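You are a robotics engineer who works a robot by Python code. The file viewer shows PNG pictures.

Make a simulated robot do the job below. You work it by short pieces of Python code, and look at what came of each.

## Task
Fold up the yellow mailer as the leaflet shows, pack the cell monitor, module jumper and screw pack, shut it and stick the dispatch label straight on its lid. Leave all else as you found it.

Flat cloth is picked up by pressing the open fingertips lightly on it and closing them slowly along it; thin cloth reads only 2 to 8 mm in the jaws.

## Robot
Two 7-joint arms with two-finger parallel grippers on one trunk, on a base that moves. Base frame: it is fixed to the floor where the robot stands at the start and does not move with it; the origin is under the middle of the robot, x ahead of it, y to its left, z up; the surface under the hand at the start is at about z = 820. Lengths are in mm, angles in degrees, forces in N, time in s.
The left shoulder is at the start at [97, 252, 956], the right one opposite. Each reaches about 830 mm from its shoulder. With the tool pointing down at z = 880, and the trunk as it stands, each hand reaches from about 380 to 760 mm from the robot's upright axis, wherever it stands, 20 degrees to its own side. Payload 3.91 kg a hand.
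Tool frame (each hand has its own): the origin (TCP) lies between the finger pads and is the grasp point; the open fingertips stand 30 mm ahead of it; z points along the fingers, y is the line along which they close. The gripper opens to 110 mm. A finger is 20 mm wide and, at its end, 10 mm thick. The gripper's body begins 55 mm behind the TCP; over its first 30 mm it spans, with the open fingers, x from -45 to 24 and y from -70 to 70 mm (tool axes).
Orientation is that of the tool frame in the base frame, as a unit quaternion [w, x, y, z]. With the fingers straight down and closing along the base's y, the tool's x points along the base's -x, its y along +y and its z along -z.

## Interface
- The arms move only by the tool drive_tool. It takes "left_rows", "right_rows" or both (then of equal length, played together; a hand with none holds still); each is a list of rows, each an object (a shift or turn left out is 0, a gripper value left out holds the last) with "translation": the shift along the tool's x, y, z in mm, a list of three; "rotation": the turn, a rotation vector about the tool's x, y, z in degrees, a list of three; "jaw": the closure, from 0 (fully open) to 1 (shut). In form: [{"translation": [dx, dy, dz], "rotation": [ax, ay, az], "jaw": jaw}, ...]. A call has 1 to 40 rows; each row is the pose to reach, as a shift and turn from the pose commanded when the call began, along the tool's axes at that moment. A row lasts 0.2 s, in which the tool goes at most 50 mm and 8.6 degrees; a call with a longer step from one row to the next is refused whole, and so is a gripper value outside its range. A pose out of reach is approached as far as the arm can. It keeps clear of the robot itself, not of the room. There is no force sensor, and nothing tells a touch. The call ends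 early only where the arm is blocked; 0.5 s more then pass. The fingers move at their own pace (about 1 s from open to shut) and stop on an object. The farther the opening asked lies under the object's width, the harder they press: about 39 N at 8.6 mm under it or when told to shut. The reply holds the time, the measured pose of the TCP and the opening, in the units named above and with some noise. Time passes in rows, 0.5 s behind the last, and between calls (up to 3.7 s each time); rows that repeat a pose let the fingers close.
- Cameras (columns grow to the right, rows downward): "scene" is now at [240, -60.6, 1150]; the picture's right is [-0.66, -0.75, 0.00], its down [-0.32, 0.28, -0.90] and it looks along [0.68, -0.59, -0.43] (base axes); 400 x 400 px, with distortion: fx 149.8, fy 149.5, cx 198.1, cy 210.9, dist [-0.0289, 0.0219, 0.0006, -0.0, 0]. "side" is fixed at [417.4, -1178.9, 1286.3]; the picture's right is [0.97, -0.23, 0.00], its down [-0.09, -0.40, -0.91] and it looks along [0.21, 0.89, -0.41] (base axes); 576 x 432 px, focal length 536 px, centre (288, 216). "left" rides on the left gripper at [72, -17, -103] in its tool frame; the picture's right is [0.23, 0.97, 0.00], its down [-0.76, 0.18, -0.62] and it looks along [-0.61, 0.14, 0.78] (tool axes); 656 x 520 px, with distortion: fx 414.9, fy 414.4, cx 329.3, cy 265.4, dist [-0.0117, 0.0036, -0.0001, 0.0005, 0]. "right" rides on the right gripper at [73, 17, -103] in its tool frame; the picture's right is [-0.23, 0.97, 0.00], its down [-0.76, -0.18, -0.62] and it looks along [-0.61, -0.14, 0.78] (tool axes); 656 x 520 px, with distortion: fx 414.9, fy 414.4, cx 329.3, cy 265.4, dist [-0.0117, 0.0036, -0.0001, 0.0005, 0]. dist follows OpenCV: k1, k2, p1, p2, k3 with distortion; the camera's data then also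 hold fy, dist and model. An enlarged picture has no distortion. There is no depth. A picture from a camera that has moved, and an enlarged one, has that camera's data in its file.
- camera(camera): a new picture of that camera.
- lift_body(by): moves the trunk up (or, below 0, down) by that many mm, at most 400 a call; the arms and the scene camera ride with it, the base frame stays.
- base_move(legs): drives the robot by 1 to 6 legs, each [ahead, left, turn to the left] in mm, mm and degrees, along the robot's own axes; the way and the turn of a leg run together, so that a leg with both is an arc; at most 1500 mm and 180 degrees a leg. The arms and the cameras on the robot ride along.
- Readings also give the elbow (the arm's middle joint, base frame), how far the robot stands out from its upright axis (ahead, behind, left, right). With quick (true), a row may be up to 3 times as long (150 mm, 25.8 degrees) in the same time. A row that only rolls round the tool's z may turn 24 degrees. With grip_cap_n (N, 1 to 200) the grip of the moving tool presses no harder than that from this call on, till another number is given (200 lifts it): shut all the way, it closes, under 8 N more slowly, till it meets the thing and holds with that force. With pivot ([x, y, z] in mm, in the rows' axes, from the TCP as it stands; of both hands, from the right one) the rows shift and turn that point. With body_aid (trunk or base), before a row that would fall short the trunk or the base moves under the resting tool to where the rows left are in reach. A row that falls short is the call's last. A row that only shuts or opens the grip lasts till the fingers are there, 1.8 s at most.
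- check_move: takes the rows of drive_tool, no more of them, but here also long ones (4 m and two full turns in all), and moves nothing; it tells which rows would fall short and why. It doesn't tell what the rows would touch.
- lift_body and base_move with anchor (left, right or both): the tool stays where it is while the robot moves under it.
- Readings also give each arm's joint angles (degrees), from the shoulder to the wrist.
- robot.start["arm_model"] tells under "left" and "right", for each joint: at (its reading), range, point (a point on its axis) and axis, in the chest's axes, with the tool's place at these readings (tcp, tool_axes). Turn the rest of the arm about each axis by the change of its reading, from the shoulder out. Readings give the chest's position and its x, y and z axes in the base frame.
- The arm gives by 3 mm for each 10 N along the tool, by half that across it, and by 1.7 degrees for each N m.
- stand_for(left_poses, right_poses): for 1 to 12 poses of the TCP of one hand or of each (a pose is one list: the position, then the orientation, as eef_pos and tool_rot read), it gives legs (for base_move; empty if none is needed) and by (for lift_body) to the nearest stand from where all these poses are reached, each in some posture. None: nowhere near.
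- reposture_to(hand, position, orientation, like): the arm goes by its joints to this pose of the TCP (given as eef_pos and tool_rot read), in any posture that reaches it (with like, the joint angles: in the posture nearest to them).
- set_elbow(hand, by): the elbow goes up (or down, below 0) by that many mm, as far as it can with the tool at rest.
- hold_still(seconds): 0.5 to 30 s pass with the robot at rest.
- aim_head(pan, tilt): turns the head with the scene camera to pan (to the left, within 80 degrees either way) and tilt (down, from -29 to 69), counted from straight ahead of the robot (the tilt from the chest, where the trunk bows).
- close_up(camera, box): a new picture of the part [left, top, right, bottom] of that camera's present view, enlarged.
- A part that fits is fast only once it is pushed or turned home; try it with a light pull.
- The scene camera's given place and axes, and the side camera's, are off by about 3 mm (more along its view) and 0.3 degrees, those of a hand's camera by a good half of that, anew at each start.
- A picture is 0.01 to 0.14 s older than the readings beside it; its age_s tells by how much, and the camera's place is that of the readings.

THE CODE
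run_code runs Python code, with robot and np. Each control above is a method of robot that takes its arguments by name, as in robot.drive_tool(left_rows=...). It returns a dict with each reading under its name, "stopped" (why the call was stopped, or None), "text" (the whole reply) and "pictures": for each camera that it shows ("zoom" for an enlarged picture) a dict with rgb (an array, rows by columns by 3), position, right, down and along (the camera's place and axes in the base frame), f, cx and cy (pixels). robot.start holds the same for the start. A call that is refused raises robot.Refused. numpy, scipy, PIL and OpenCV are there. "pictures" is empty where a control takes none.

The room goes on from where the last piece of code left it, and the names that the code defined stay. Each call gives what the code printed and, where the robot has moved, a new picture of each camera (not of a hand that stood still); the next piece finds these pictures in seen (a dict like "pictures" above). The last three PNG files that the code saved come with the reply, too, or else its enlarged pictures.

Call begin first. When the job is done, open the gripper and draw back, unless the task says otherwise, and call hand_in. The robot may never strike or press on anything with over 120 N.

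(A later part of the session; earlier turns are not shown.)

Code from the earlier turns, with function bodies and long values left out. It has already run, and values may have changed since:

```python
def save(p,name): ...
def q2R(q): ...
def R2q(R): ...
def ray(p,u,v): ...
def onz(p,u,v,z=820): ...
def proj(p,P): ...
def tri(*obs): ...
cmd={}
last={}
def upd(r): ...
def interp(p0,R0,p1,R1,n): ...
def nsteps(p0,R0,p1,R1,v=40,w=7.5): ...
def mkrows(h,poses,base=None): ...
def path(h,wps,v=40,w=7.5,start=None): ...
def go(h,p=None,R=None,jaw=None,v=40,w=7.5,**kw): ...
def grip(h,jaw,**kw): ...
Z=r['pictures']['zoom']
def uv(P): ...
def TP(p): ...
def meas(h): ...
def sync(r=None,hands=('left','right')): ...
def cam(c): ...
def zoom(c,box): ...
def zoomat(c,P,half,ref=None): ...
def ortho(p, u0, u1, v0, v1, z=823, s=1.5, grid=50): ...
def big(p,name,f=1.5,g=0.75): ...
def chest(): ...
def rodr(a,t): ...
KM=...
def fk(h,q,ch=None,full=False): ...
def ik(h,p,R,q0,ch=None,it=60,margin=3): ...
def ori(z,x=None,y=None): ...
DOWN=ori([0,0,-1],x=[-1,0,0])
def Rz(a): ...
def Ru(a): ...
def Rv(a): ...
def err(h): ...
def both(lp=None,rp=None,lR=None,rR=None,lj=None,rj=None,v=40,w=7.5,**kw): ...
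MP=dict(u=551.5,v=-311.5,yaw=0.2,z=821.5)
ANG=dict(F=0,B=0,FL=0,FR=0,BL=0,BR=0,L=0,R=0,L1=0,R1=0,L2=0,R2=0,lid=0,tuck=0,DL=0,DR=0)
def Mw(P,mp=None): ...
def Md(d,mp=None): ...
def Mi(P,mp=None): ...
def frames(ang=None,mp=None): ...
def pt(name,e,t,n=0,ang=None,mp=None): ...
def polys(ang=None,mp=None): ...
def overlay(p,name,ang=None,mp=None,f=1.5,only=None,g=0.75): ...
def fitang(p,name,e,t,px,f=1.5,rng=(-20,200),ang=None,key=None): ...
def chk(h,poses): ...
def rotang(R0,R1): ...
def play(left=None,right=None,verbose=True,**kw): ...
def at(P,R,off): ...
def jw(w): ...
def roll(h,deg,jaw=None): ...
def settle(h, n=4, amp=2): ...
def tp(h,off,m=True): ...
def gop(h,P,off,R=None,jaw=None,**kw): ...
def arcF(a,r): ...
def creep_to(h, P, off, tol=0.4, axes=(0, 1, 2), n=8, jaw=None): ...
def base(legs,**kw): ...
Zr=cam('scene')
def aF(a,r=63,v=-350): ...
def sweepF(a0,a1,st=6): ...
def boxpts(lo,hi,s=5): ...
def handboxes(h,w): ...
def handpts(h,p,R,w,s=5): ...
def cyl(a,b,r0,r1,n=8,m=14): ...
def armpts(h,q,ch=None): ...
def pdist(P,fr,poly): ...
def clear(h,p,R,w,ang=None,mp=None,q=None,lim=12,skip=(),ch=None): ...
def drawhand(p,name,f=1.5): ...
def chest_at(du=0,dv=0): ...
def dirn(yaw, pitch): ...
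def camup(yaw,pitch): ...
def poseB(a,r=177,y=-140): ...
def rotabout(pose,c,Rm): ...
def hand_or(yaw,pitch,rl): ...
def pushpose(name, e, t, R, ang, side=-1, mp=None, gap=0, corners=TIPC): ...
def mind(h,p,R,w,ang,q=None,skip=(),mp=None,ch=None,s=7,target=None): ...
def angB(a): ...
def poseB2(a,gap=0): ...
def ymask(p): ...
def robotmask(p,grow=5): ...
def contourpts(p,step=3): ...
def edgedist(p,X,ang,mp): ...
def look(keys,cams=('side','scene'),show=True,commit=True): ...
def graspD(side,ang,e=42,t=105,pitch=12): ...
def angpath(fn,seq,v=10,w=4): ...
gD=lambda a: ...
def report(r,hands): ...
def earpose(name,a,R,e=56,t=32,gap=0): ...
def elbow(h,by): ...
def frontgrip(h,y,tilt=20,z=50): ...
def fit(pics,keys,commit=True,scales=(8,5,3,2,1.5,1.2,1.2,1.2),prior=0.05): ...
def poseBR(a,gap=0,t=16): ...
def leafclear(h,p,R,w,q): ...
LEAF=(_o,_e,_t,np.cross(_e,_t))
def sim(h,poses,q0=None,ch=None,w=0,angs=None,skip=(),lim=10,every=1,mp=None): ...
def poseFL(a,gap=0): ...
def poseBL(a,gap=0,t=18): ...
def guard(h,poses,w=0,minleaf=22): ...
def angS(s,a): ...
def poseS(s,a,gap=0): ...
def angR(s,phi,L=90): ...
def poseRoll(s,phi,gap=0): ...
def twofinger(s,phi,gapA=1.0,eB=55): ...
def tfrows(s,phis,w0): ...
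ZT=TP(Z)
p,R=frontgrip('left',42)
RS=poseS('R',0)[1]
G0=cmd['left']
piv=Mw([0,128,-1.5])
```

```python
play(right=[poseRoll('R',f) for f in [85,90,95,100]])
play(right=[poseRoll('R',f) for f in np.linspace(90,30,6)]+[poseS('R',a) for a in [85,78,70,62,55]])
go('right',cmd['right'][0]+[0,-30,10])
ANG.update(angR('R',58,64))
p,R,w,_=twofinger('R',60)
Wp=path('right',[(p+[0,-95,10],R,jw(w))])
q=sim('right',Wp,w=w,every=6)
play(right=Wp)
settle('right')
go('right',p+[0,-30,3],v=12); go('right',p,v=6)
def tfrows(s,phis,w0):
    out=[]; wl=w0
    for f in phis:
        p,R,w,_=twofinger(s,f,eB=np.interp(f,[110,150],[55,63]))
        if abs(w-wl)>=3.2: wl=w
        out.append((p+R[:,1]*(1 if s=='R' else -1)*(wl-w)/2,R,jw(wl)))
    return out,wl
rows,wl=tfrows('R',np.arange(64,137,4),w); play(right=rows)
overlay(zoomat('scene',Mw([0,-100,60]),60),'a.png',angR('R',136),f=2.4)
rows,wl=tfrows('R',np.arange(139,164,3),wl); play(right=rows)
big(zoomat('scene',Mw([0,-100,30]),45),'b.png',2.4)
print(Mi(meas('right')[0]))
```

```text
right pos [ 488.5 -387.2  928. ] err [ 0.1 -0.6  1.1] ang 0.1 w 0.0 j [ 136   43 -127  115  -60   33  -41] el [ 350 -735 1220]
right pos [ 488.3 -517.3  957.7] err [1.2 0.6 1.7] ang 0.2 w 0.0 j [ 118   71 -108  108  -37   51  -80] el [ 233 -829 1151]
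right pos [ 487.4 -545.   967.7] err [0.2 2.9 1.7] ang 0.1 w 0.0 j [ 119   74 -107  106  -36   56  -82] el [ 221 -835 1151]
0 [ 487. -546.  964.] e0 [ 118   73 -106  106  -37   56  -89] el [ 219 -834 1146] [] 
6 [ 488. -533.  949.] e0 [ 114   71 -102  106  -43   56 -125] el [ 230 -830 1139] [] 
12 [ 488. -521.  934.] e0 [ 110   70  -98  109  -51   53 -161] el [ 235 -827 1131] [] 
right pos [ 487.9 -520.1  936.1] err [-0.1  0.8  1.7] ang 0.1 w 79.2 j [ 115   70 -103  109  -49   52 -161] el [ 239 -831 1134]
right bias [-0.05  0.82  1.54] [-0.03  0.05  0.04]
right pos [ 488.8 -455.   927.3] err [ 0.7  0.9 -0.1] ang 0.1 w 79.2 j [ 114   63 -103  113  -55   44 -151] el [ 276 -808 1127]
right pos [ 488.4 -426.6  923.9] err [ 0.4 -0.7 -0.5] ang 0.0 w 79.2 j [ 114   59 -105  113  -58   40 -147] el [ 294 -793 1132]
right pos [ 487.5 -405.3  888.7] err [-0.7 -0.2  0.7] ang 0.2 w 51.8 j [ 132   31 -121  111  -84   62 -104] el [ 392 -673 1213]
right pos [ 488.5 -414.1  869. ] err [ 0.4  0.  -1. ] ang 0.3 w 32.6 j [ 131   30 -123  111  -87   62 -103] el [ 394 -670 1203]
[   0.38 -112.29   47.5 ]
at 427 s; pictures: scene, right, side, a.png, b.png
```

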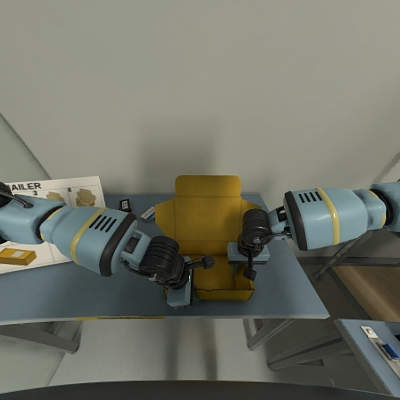

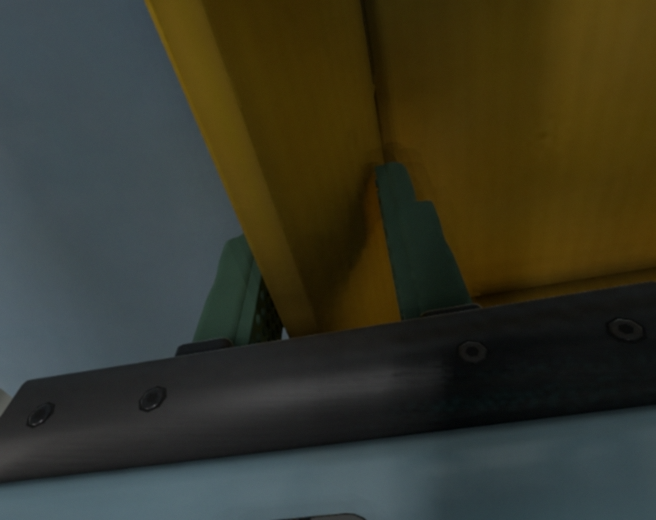

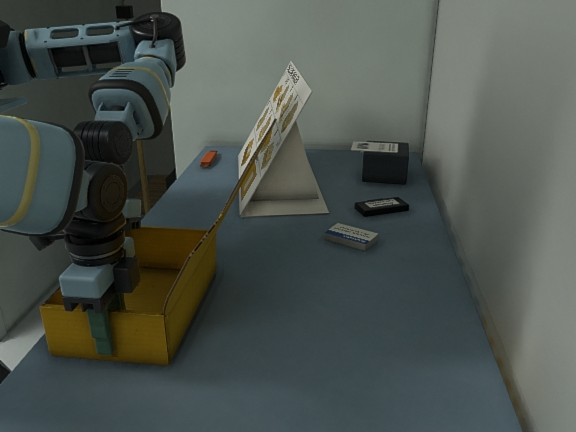

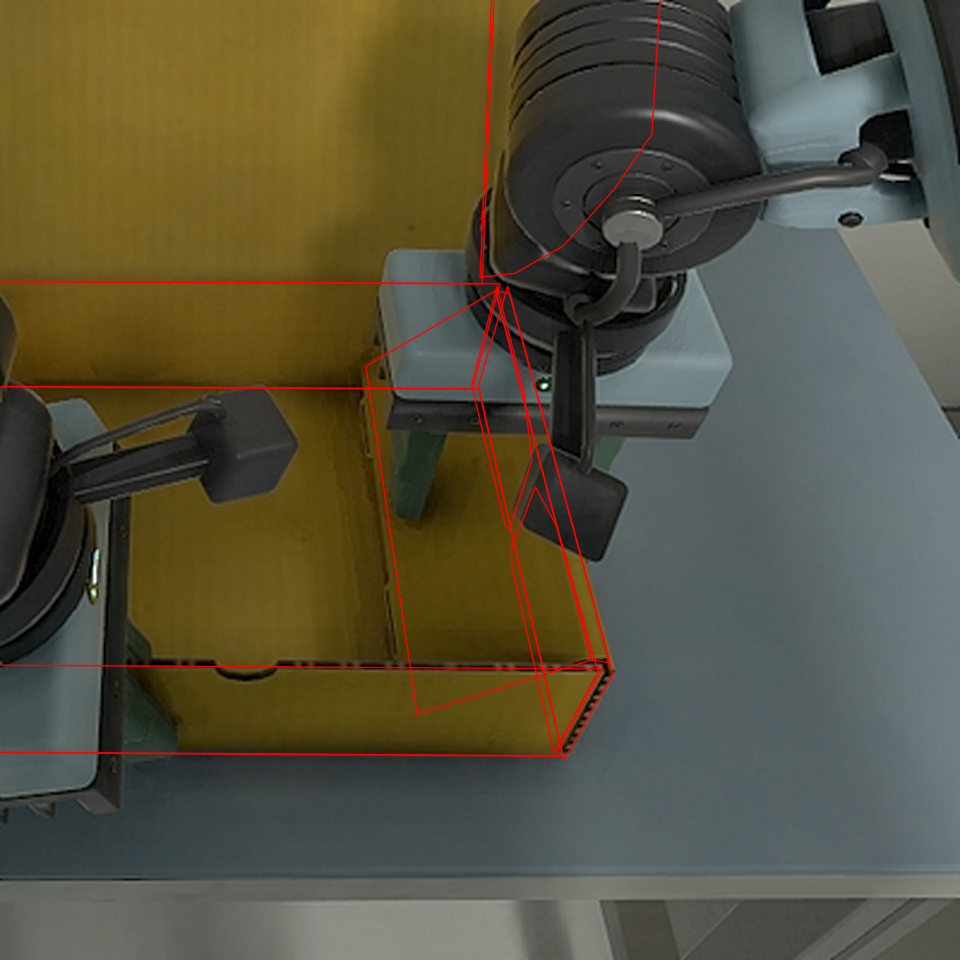

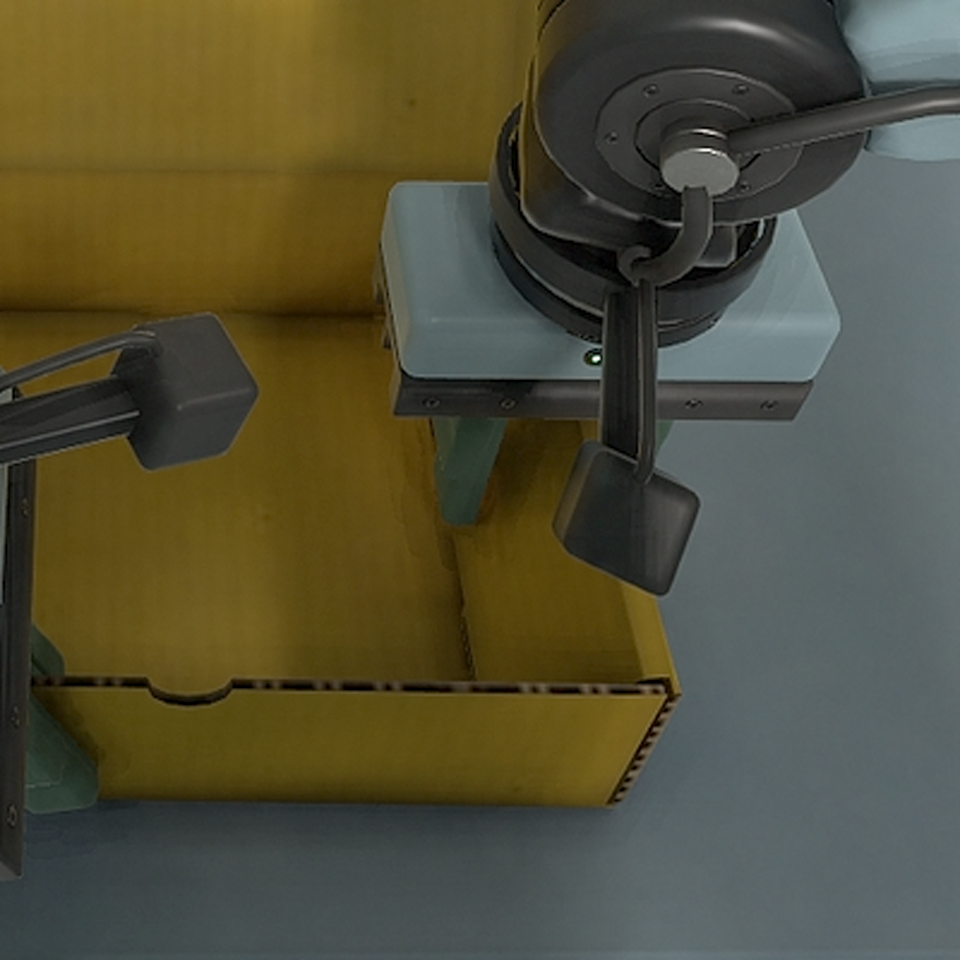

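```python
Rd=Rz(MP['yaw'])@DOWN
for w,z in [(27,47.5),(22,47.5),(17,48.5),(12,49)]:
    play(right=[(Mw([0,-128.5+w/2,z]),Rd,jw(w))]*2)
play(right=[(Mw([0,-123.3,49]),Rd,1)]*2); grip('right',1)
big(zoomat('scene',Mw([0,-100,30]),45),'b.png',2.4)
big(zoom('right',[200,0,500,238]),'a.png')
```

```text
right pos [ 488.2 -415.4  868.9] err [ 0.1  1.4 -0.1] ang 0.5 w 28.5 j [ 131   31 -123  111  -87   62 -104] el [ 391 -675 1203]
right pos [ 487.3 -417.   869.5] err [-0.8  2.3  0.5] ang 1.1 w 25.3 j [ 131   32 -123  111  -87   61 -104] el [ 393 -676 1202]
right pos [ 487.5 -420.1  871. ] err [-0.6  1.7  1. ] ang 1.4 w 21.2 j [ 131   32 -123  112  -87   61 -104] el [ 386 -682 1204]
right pos [ 487.6 -422.   871. ] err [-0.4  2.3  0.5] ang 1.2 w 17.1 j [ 131   32 -123  112  -87   61 -105] el [ 385 -680 1202]
right pos [ 487.5 -425.1  872.2] err [-0.5  0.   1.7] ang 0.4 w 8.8 j [ 131   32 -123  112  -87   62 -104] el [ 388 -681 1202]
right pos [ 487.5 -425.1  872.2] err [-0.5  0.   1.7] ang 0.4 w 8.9 j [ 131   32 -123  112  -87   62 -104] el [ 388 -681 1202]
at 431 s; pictures: scene, right, side, b.png, a.png
```

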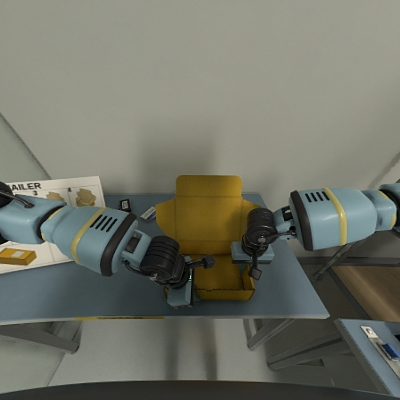

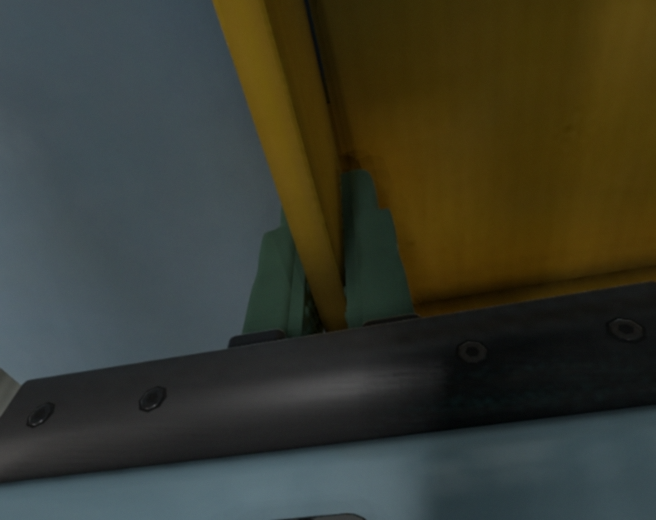

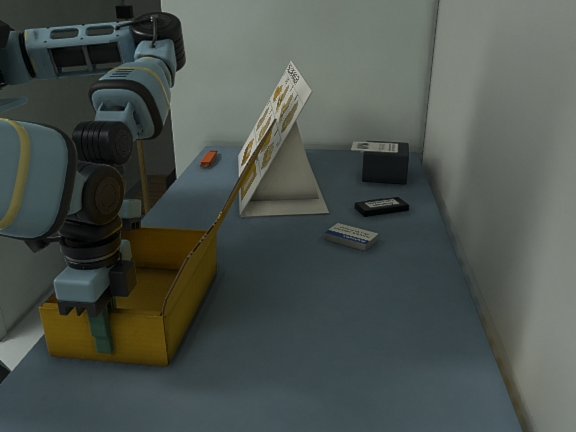

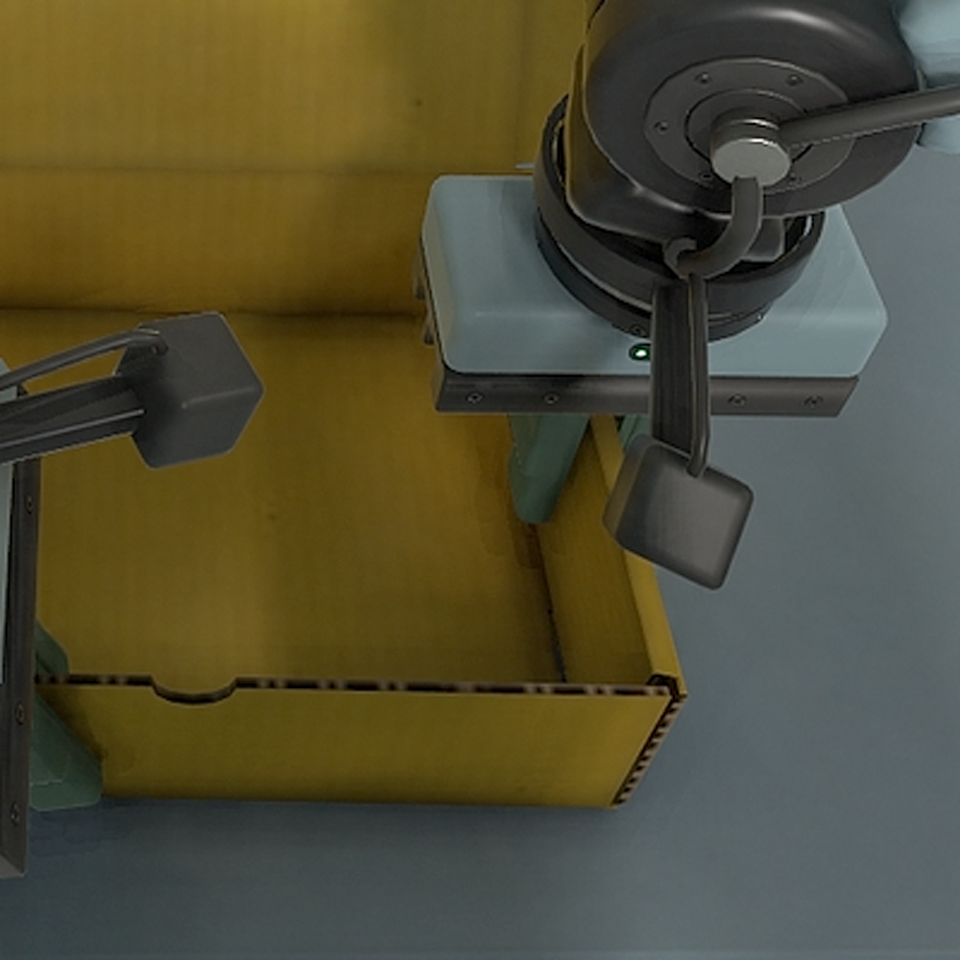

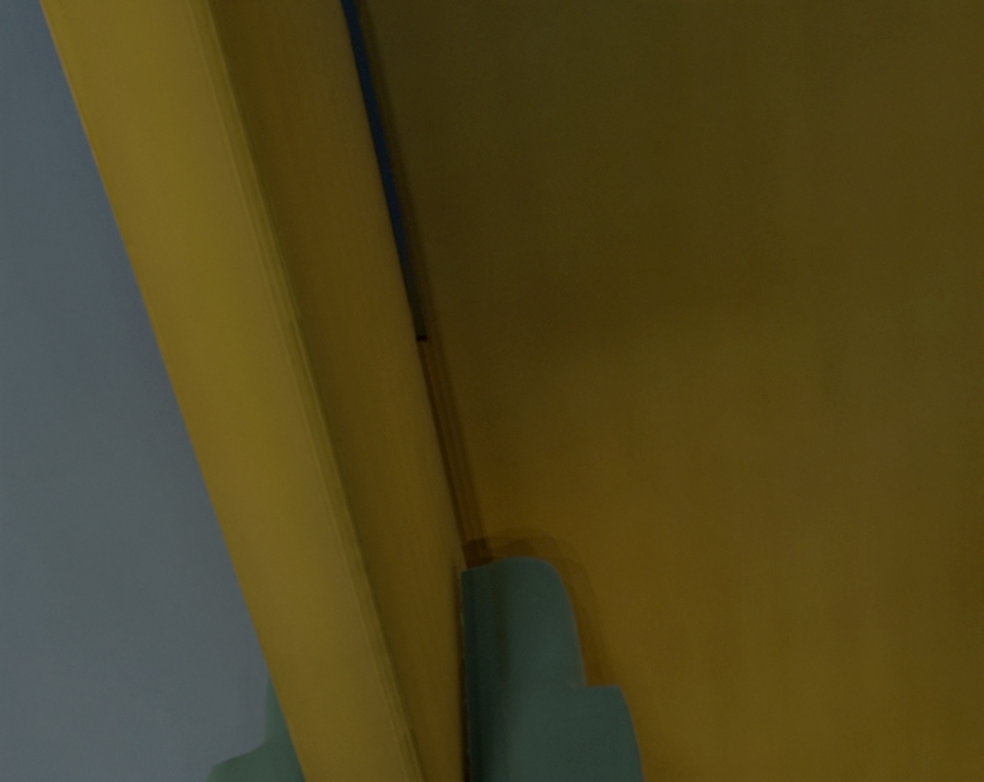

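```python
p=meas('right')[0].copy(); p[2]-=1
go('right',p,jaw=1,grip_cap_n=8)
go('right',p+[0,0,-6],jaw=1,v=2)
go('right',cmd['right'][0]+[0,0,4],jaw=1)
grip('right',jw(14),grip_cap_n=200)
big(zoom('right',[200,0,500,238]),'a.png')
grip('right',jw(24))
big(zoomat('scene',Mw([0,-100,30]),45),'b.png',2.4)
```

```text
right pos [ 486.8 -425.   870.5] err [-0.8  0.  -0.7] ang 0.1 w 9.1 j [ 131   32 -123  112  -87   62 -104] el [ 388 -681 1202]
right pos [ 487.3 -425.1  870.9] err [-0.2  0.   5.7] ang 0.2 w 9.3 j [ 131   32 -123  112  -87   62 -105] el [ 387 -680 1199]
right pos [ 487.4 -425.   870.8] err [-0.1  0.1  1.6] ang 0.2 w 9.2 j [ 131   32 -123  112  -87   62 -104] el [ 386 -679 1202]
right pos [ 487.4 -425.3  869. ] err [-0.1 -0.3 -0.2] ang 0.3 w 14.6 j [ 131   32 -123  112  -87   62 -104] el [ 389 -678 1201]
right pos [ 487.4 -425.2  869.3] err [-0.2 -0.2  0.1] ang 0.2 w 24.2 j [ 131   32 -123  112  -87   62 -104] el [ 389 -678 1201]
at 434 s; pictures: scene, right, side, a.png, b.png
```

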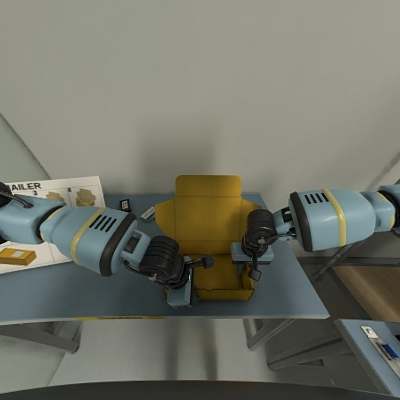

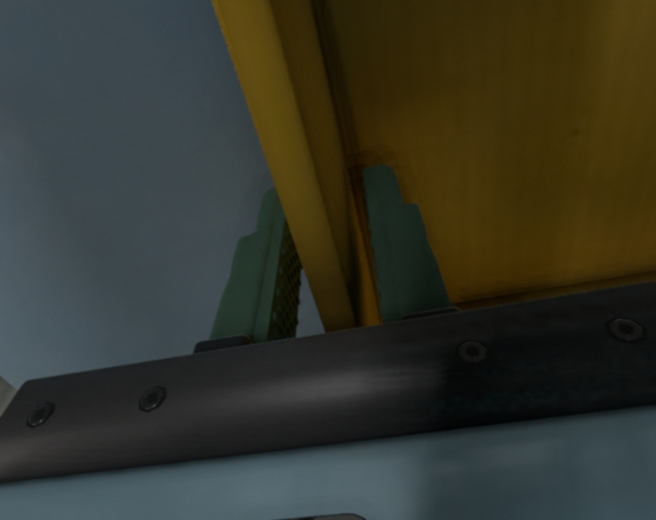

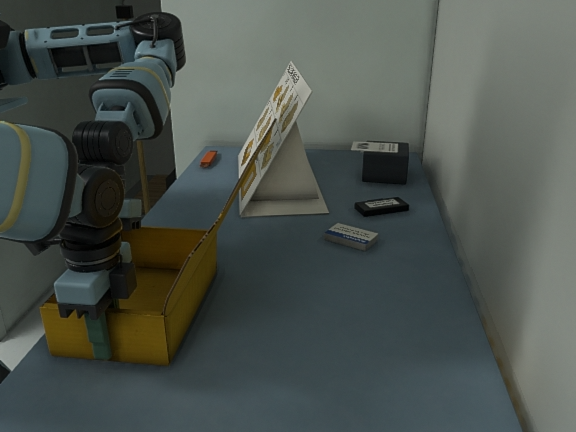

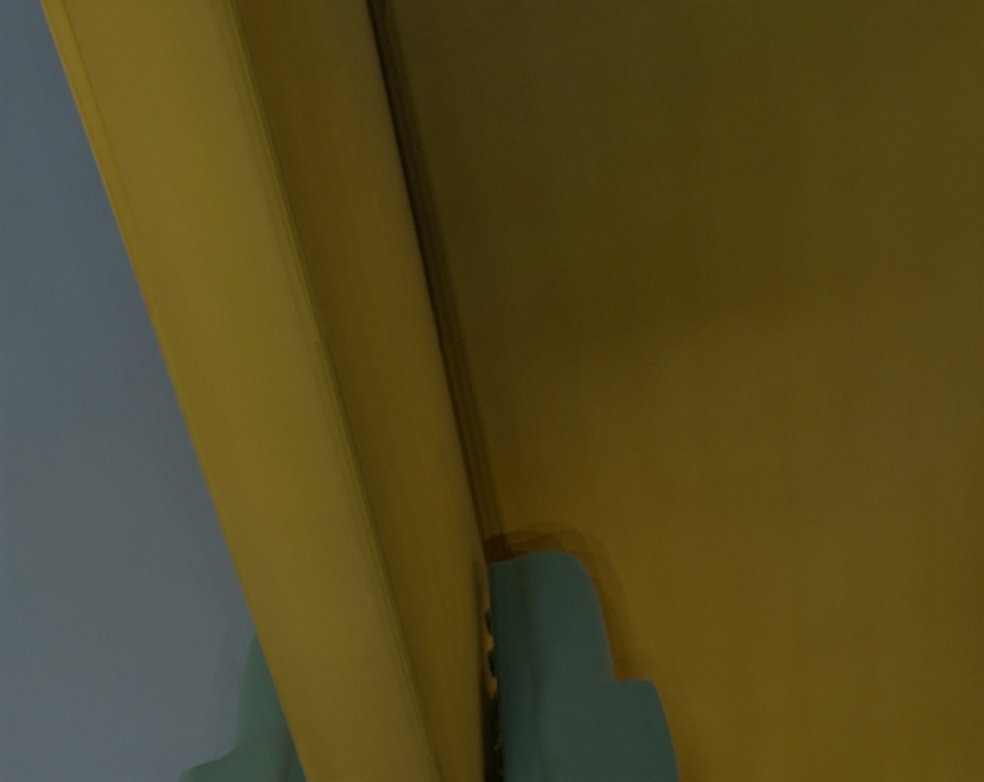

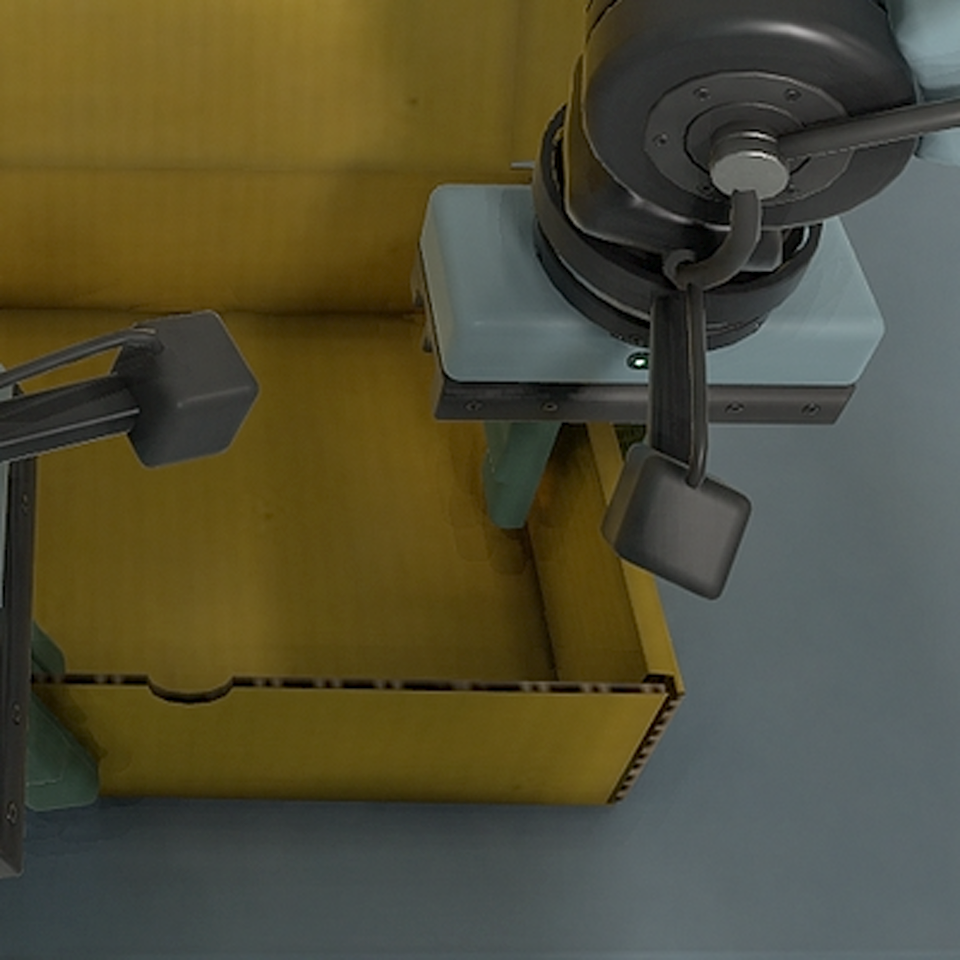

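```python
ANG.update(R=89,R1=91,R2=89)
grip('right',jw(44))
go('right',Mw([0,-122,125]),v=20)
grip('right',1)
for z in [112,109,106,104]:
    go('right',Mw([0,-115,z]),verbose=False); print(z,Mi(meas('right')[0]))
go('right',Mw([-10,-150,180]),v=20)
grip('left',jw(40)); go('left',cmd['left'][0]-cmd['left'][1][:,2]*100,v=25)
both(Mw([-10,120,150]),Mw([-10,-120,150]),camup(-90,35),camup(90,35),0,0)
Lc=cam('left');Rc=cam('right')
big(zoomat('left',Mw([0,-118,10]),170,Lc),'a.png');big(zoomat('right',Mw([0,118,10]),170,Rc),'b.png')
big(zoomat('scene',Mw([0,0,60]),70),'c.png',2.4)
```

```text
right pos [ 487.4 -425.2  869.4] err [-0.2 -0.2  0.2] ang 0.2 w 44.4 j [ 131   32 -123  112  -87   62 -104] el [ 389 -678 1201]
right pos [ 488.3 -424.1  946. ] err [ 0.2 -0.3 -0.5] ang 0.2 w 44.4 j [ 139   34 -119  113  -78   68 -108] el [ 373 -692 1243]
right pos [ 488.4 -424.1  946. ] err [ 0.3 -0.3 -0.5] ang 0.2 w 0.0 j [ 139   34 -119  113  -78   68 -108] el [ 373 -692 1243]
112 [   1.02 -116.96  111.2 ]
109 [   1.06 -117.05  109.2 ]
106 [   0.72 -115.26  107.8 ]
104 [   0.59 -115.2   107.6 ]
right pos [ 479.1 -451.5 1001.2] err [ 1.3  0.2 -0.3] ang 0.0 w 0.0 j [ 143   40 -116  116  -74   75 -111] el [ 343 -719 1266]
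left pos [ 408.2 -257.4  871.9] err [0.1 1.7 0.4] ang 0.3 w 39.6 j [ 122   24 -116  121 -100   47    8] el [ 411   93 1172]
left pos [ 405.6 -222.5  966.6] err [-2.8  2.3  1.1] ang 0.3 w 39.6 j [ 132   34 -108  128  -85   55    1] el [ 385  136 1224]
left pos [ 481.2 -180.5  970.6] err [ 0.9  1.2 -0.9] ang 0.4 w 109.8 j [107  54 -94 116 -60  37 -49] el [ 314  235 1121]
right pos [ 479.1 -422.7  972.6] err [ 1.1 -0.9  1.1] ang 0.5 w 109.4 j [ 123   60 -114  115  -41   37  -68] el [ 285 -799 1168]
at 446 s; pictures: scene, right, left, side, a.png, b.png, c.png
```

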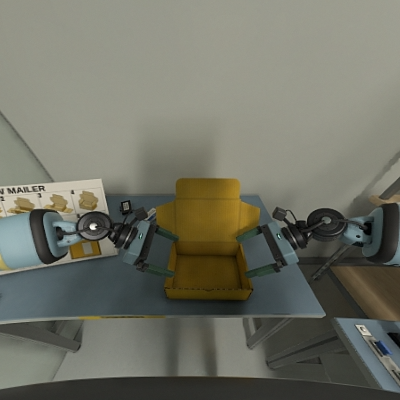

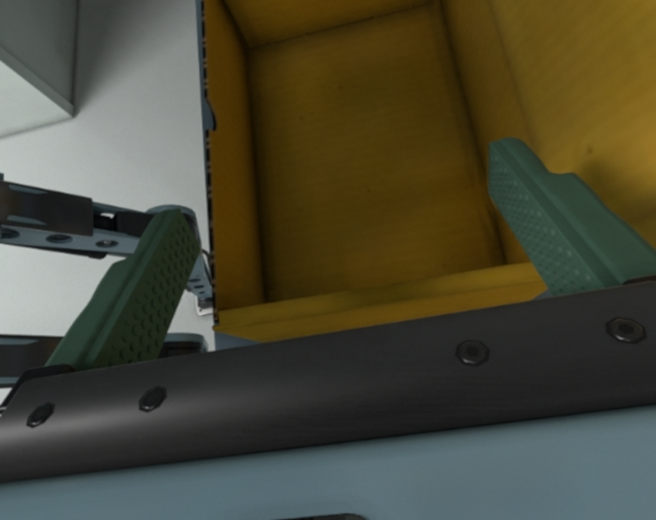

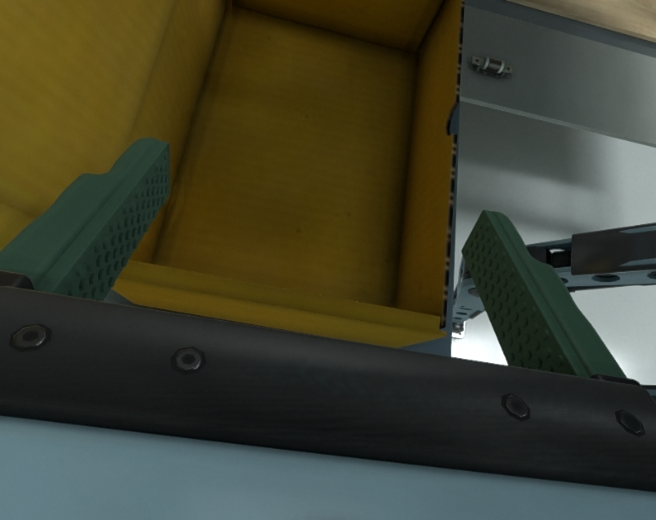

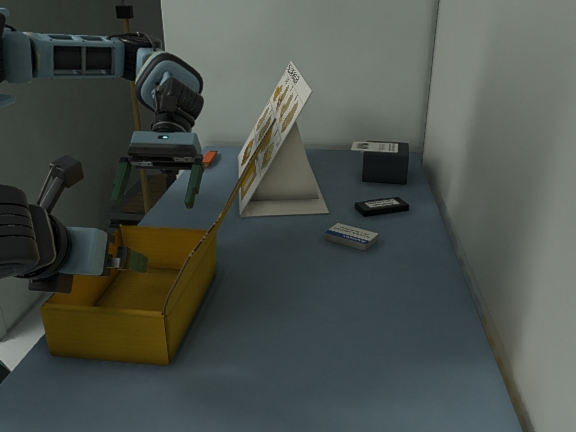

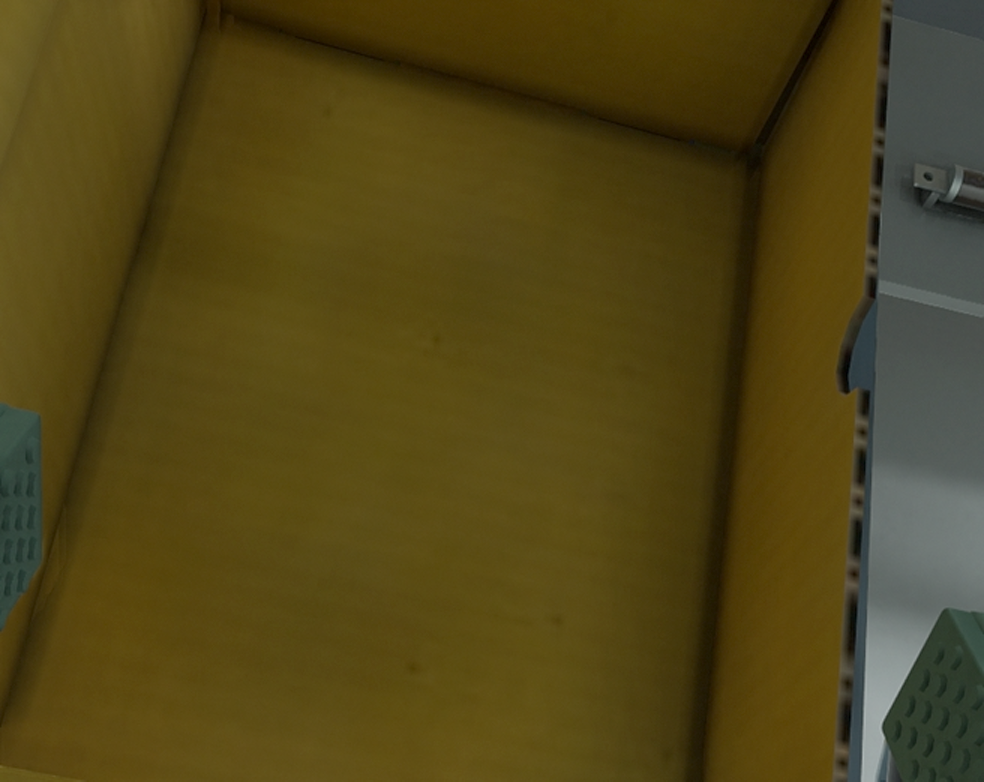

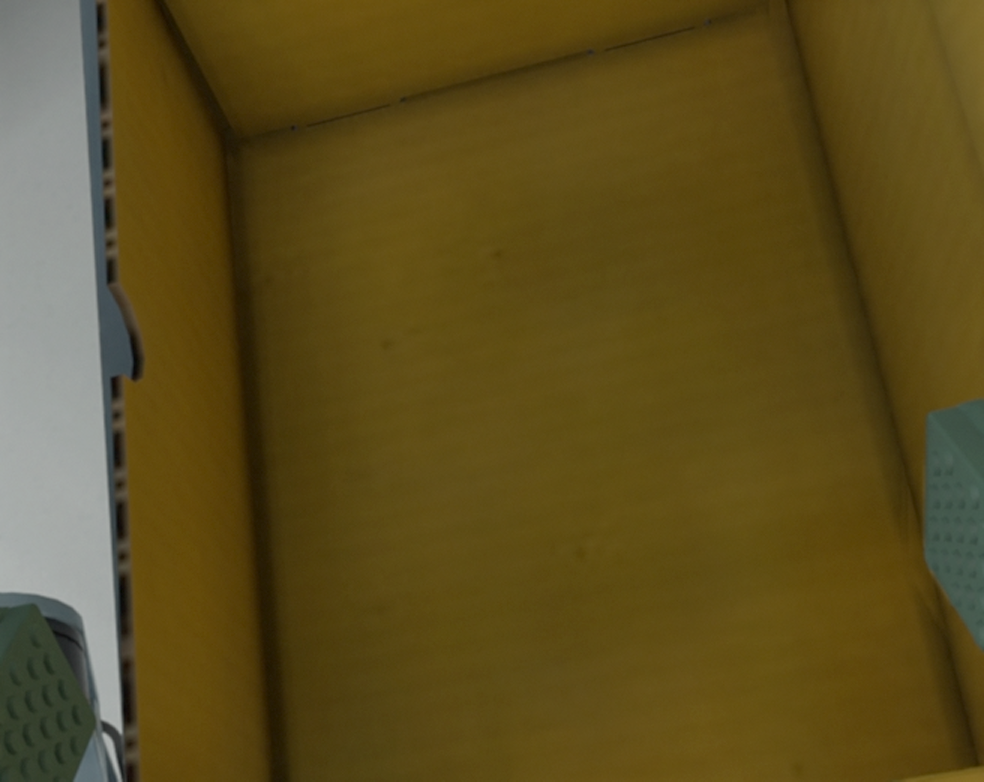

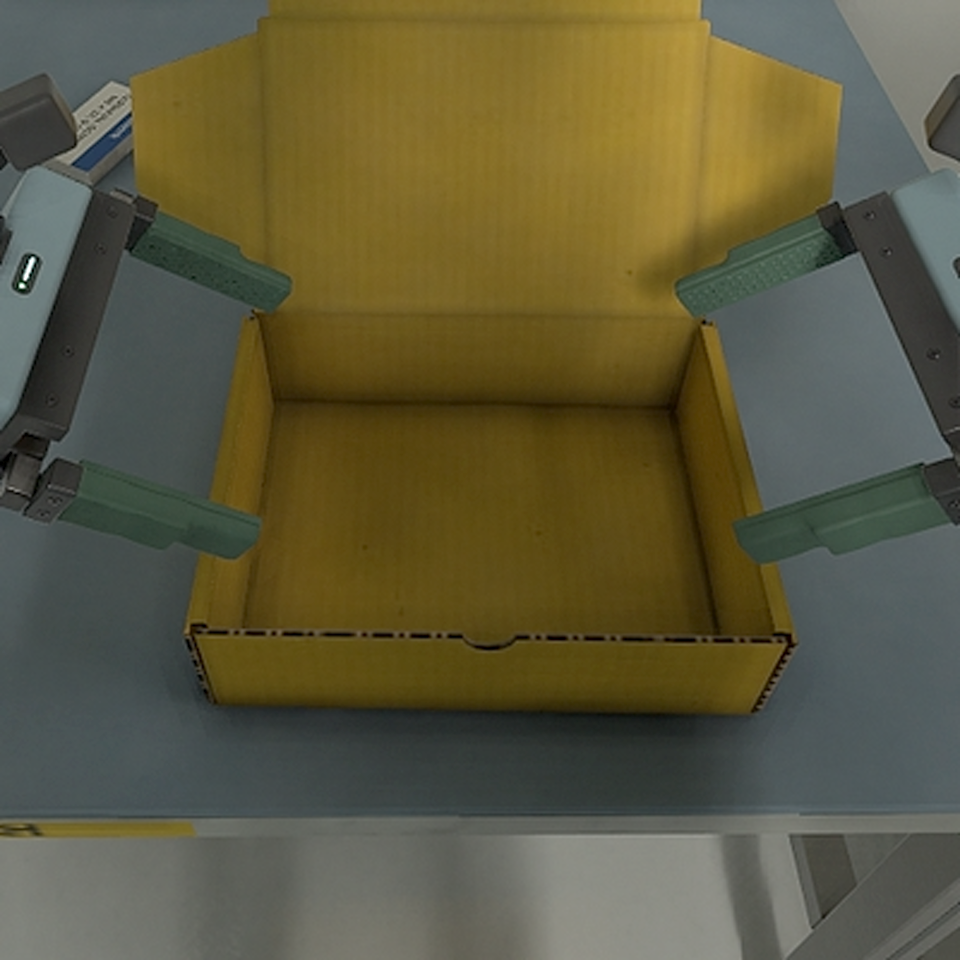

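```python
print(meas('left'), meas('right'))
print(MP, ANG)
s=cam('scene'); big(s,'a.png',2)
s2=cam('side'); big(s2,'b.png',2)
import inspect
```

```text
(array([ 481.24, -180.53,  970.6 ]), array([[-0.01, -1.  ,  0.  ],
       [-0.57,  0.  , -0.82],
       [ 0.82, -0.01, -0.57]])) (array([ 479.14, -422.66,  972.6 ]), array([[ 0.  ,  1.  , -0.  ],
       [ 0.58, -0.  ,  0.81],
       [ 0.81, -0.  , -0.58]]))
{'u': np.float64(489.21762000204944), 'v': np.float64(-301.8285624335574), 'yaw': np.float64(-0.5462039681164034), 'z': 821.5} {'F': np.float64(90.32413154431916), 'B': np.float64(87.4445216191293), 'FL': 89, 'FR': 90, 'BL': 90, 'BR': 90, 'L': 89, 'R': 89, 'L1': 91, 'R1': 91, 'L2': 89, 'R2': 89, 'lid': np.float64(-29.53832044891552), 'tuck': 0, 'DL': 0, 'DR': np.float64(11.487476967142323)}
at 446 s; pictures: a.png, b.png
```

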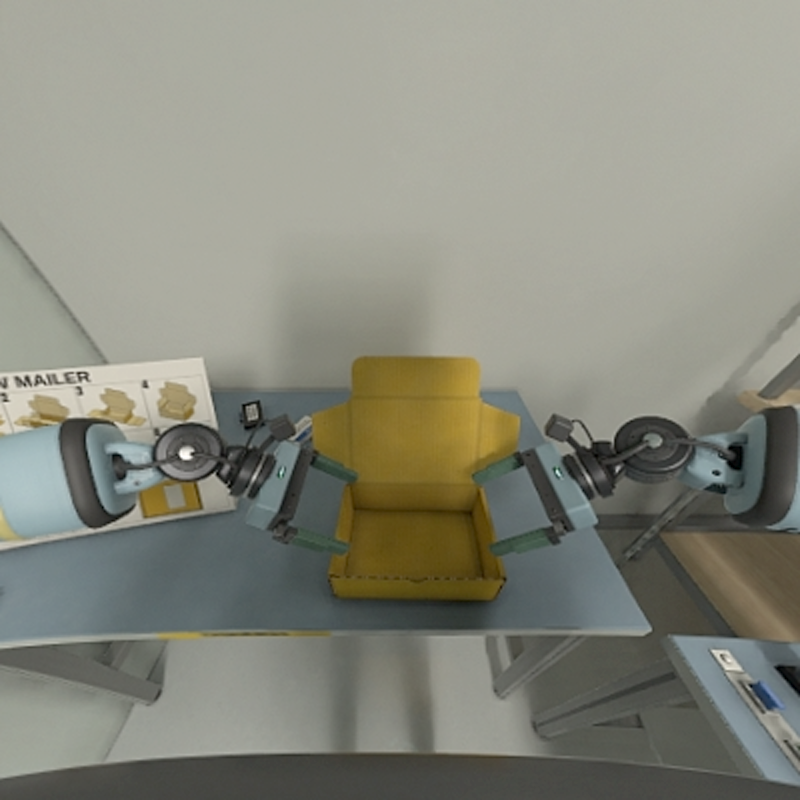

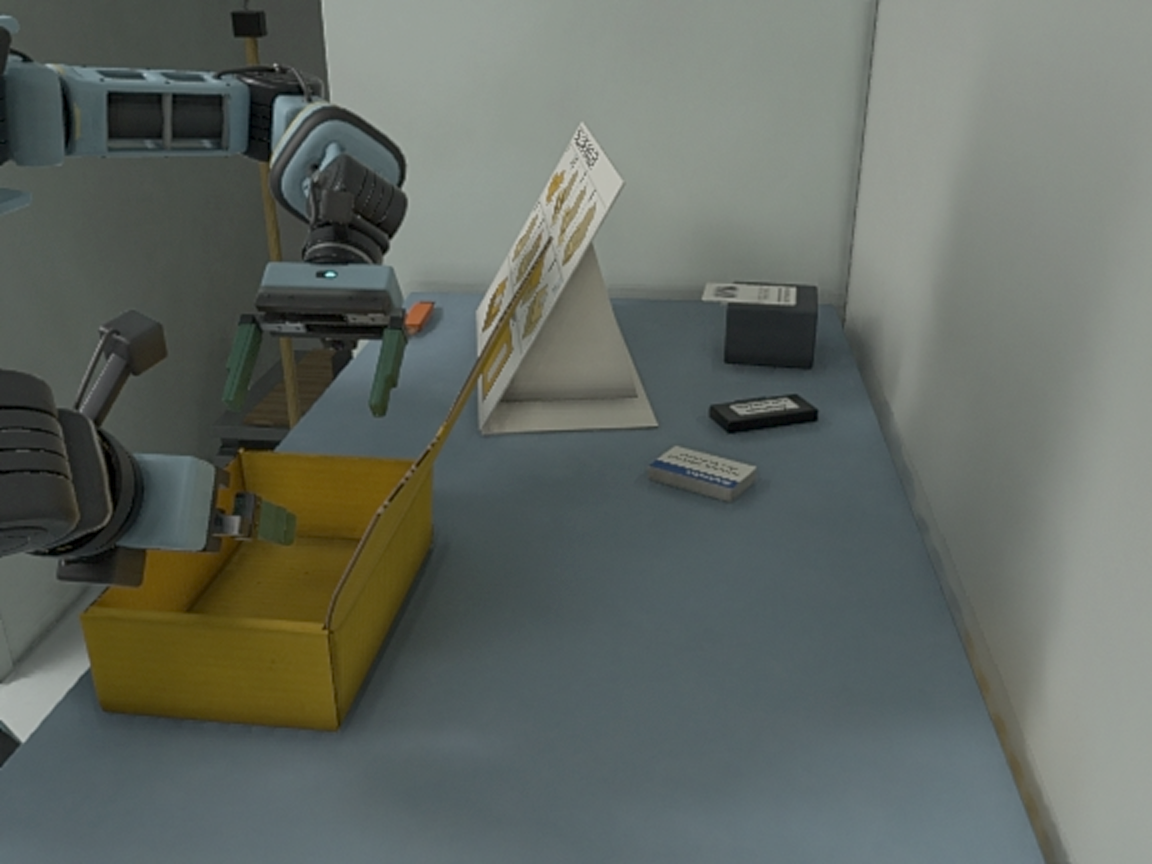

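```python
z1=zoom('side',[310,120,430,260]); save(z1['rgb'],'a.png') if False else big(z1,'a.png',1)
print(z1['rgb'].shape)
z2=zoom('side',[170,130,260,190]); big(z2,'b.png',1)
print(LEAF.shape if hasattr(LEAF,'shape') else LEAF)
print(last['text'])
```

```text
(432, 576, 3)
(array([572.,  50., 820.]), array([0.48, 0.1 , 0.87]), array([-0.2 ,  0.98,  0.  ]), array([-0.86, -0.17,  0.49]))
time_s: 445.9
left_eef_pos: [392.8, -331.5, 970.6]
left_tool_rot: [-0.377, -0.509, 0.726, -0.268]
left_gripper_width: 109.8
left_joint angles: [107.2, 54.3, -94.0, 116.0, -60.2, 37.4, -49.1]
left_elbow: [374.2, 115.9, 1120.9]
right_eef_pos: [309.6, -558.9, 972.6]
right_tool_rot: [-0.265, 0.727, 0.511, 0.374]
right_gripper_width: 109.4
right_joint angles: [123.4, 60.0, -113.7, 115.2, -40.8, 36.7, -68.4]
right_elbow: [0.2, -848.0, 1168.2]
left joints allow a turn about the tool's z of: [130.0, -280.0]
right joints allow a turn about the tool's z of: [270.0, -120.0]
trunk travel left (down, up): [-409.0, 106.0]
robot x, y, heading: [-53.7, -266.5, -19.8]
stands out: [513.0, 284.0, 572.0, 601.0]
chest position: [-16.8, -282.6, 1162.4]
chest axes: [[0.8525, -0.3073, -0.4229], [0.3391, 0.9407, 0.0], [0.3978, -0.1434, 0.9062]]
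head pan, tilt: [0.0, 39.9]
at 446 s; pictures: a.png, b.png
```

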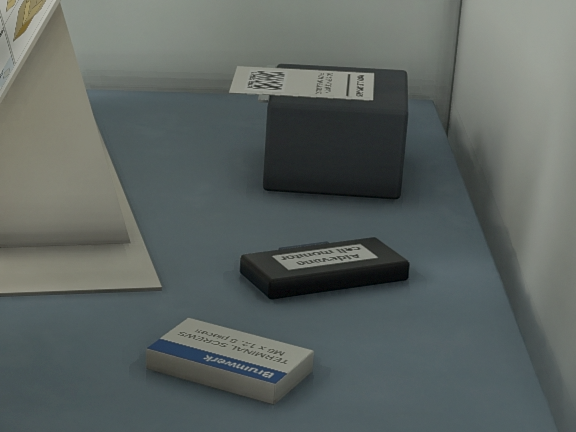

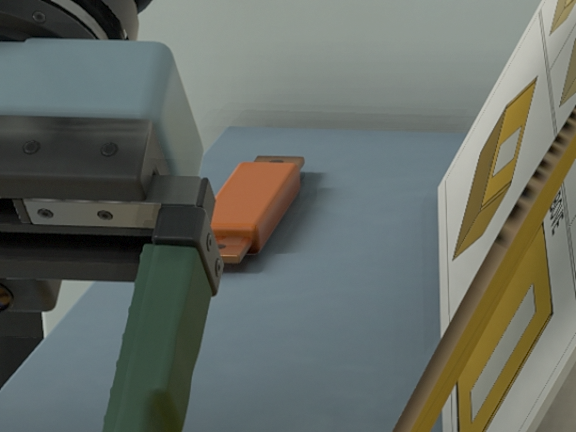

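```python
np.set_printoptions(precision=1,suppress=True)
print('cm bottom',[onz(z1,*q) for q in[(241,272),(270,298),(409,279)]])
for zz in(834,838,842):print('cm top',zz,[onz(z1,*q,zz) for q in[(241,256),(270,280),(409,262),(376,237)]])
print('sp bottom',[onz(z1,*q) for q in[(146,365),(274,403),(313,366)]])
for zz in(834,838):print('sp top',zz,[onz(z1,*q,zz) for q in[(146,348),(275,385),(314,349),(189,318)]])
print('disp',[onz(z1,*q) for q in[(263,188),(401,198)]])
for zz in(905,915,925):print('lab',zz,[onz(z1,*q,zz) for q in[(229,93),(237,66),(374,73),(373,101),(268,96),(408,101)]])
print('jumper',[onz(z2,*q) for q in[(260,254),(301,188)]],[onz(z2,*q,838) for q in[(256,229),(299,164),(243,161)]],[onz(z2,*q,829) for q in[(243,258),(304,156),(257,156)]])
cl=cam('left'); big(cl,'a.png',1.2)
for h in('left','right'):
    print(h,KM[h]['rng'].tolist()); p,R,pts,ax=fk(h,last[h+'_joint angles'],full=True); print(pts)
```

```text
cm bottom [array([814.5, 129.2, 820. ]), array([834.3,  85.4, 820. ]), array([933. , 129.7, 820. ])]
cm top 834 [array([813.7, 125.3, 834. ]), array([833.5,  84.3, 834. ]), array([931.5, 127.3, 834. ]), array([912. , 172.6, 834. ])]
cm top 838 [array([813.5, 115.6, 838. ]), array([833.1,  74.9, 838. ]), array([930.2, 117.6, 838. ]), array([910.9, 162.5, 838. ])]
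cm top 842 [array([813.3, 105.9, 842. ]), array([832.7,  65.6, 842. ]), array([929. , 107.9, 842. ]), array([909.8, 152.4, 842. ])]
sp bottom [array([754.3, -28.5, 820. ]), array([833.9, -71.6, 820. ]), array([859.5, -18.1, 820. ])]
sp top 834 [array([754.1, -32.7, 834. ]), array([833.6, -75.2, 834. ]), array([859. , -22.4, 834. ]), array([779.8,  15.5, 834. ])]
sp top 838 [array([754.4, -41. , 838. ]), array([833.2, -83.1, 838. ]), array([858.3, -30.8, 838. ]), array([779.8,   6.7, 838. ])]
disp [array([832.6, 305.9, 820. ]), array([942. , 294.9, 820. ])]
lab 905 [array([801.2, 286.4, 905. ]), array([807.4, 363.3, 905. ]), array([918.2, 355.2, 905. ]), array([911.7, 277.7, 905. ]), array([831.4, 281.8, 905. ]), array([938.6, 280.7, 905. ])]
lab 915 [array([800.8, 253.5, 915. ]), array([806.9, 328.3, 915. ]), array([914.8, 320.4, 915. ]), array([908.5, 245. , 915. ]), array([830.3, 249. , 915. ]), array([934.6, 247.9, 915. ])]
lab 925 [array([800.5, 220.5, 925. ]), array([806.4, 293.3, 925. ]), array([911.4, 285.6, 925. ]), array([905.3, 212.2, 925. ]), array([829.2, 216.1, 925. ]), array([930.7, 215.1, 925. ])]
jumper [array([427.1, 378.4, 820. ]), array([423.1, 470.5, 820. ])] [array([431.6, 357.8, 838. ]), array([428.3, 448.8, 838. ]), array([402.7, 450.5, 838. ])] [array([428.3, 346.6, 829. ]), array([420.5, 489.5, 829. ]), array([399.4, 487.1, 829. ])]
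left [[-66.0, 170.0], [-23.0, 147.0], [-147.0, 147.0], [2.0, 144.0], [-164.0, 164.0], [-115.0, 115.0], [-172.0, 172.0]]
[[  97.8  -89.9 1153.9]
 [  98.1  -19.9 1153.9]
 [ 156.1   60.9 1146. ]
 [ 315.2  232.1 1122.1]
 [ 386.1  159.6 1105.2]
 [ 481.4  -24.5 1078.9]
 [ 481.4  -69.6 1047.4]]
right [[-66.0, 170.0], [-23.0, 147.0], [-147.0, 147.0], [2.0, 144.0], [-164.0, 164.0], [-115.0, 115.0], [-172.0, 172.0]]
[[  96.4 -453.9 1153.9]
 [  96.1 -523.9 1153.9]
 [ 145.2 -610.6 1161.2]
 [ 284.9 -799.2 1169.8]
 [ 363.7 -740.2 1140. ]
 [ 479.6 -577.1 1080.2]
 [ 479.6 -532.3 1048.4]]
at 446 s; pictures: a.png
```

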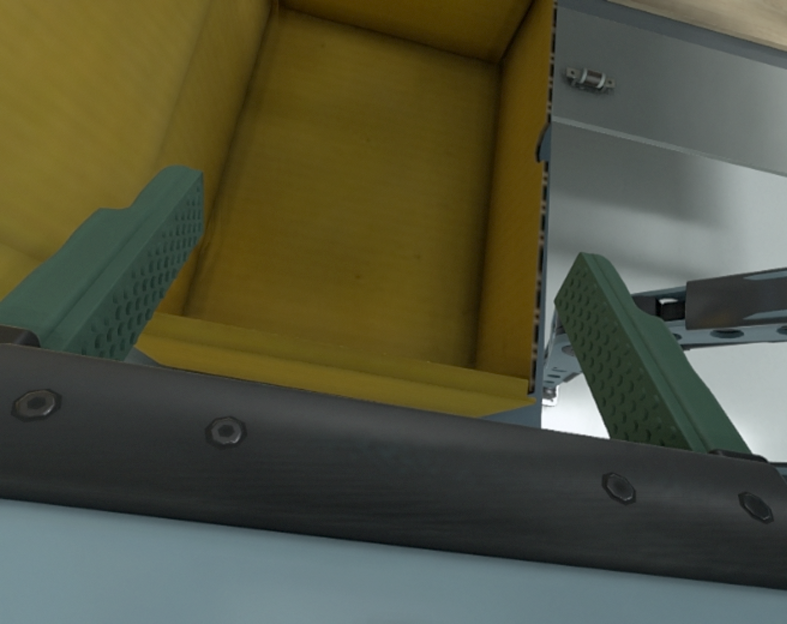

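```python
for zz in(0,200,820): print(zz,onz(cl,590/1.2,80/1.2,zz))
zz=zoom('left',[430,20,560,123]); big(zz,'a.png',1.2)
st={k:TP(v) for k,v in robot.start['pictures'].items()}
P=onz(cl,590/1.2,80/1.2,0)
for k,p in st.items(): print(k,proj(p,P))
big(st['scene'],'b.png',2); big(st['right'],'c.png',1.2)
```

```text
0 [ -145.2 -1310.4     0. ]
200 [  -27.4 -1095.3   200. ]
820 [ 337.7 -428.7  820. ]
scene [[917.2 721.9]]
right [[-798.8 -929.5]]
left [[-40869.6 -70617.9]]
side [[-1384.8  2416.4]]
at 446 s; pictures: a.png, b.png, c.png
```

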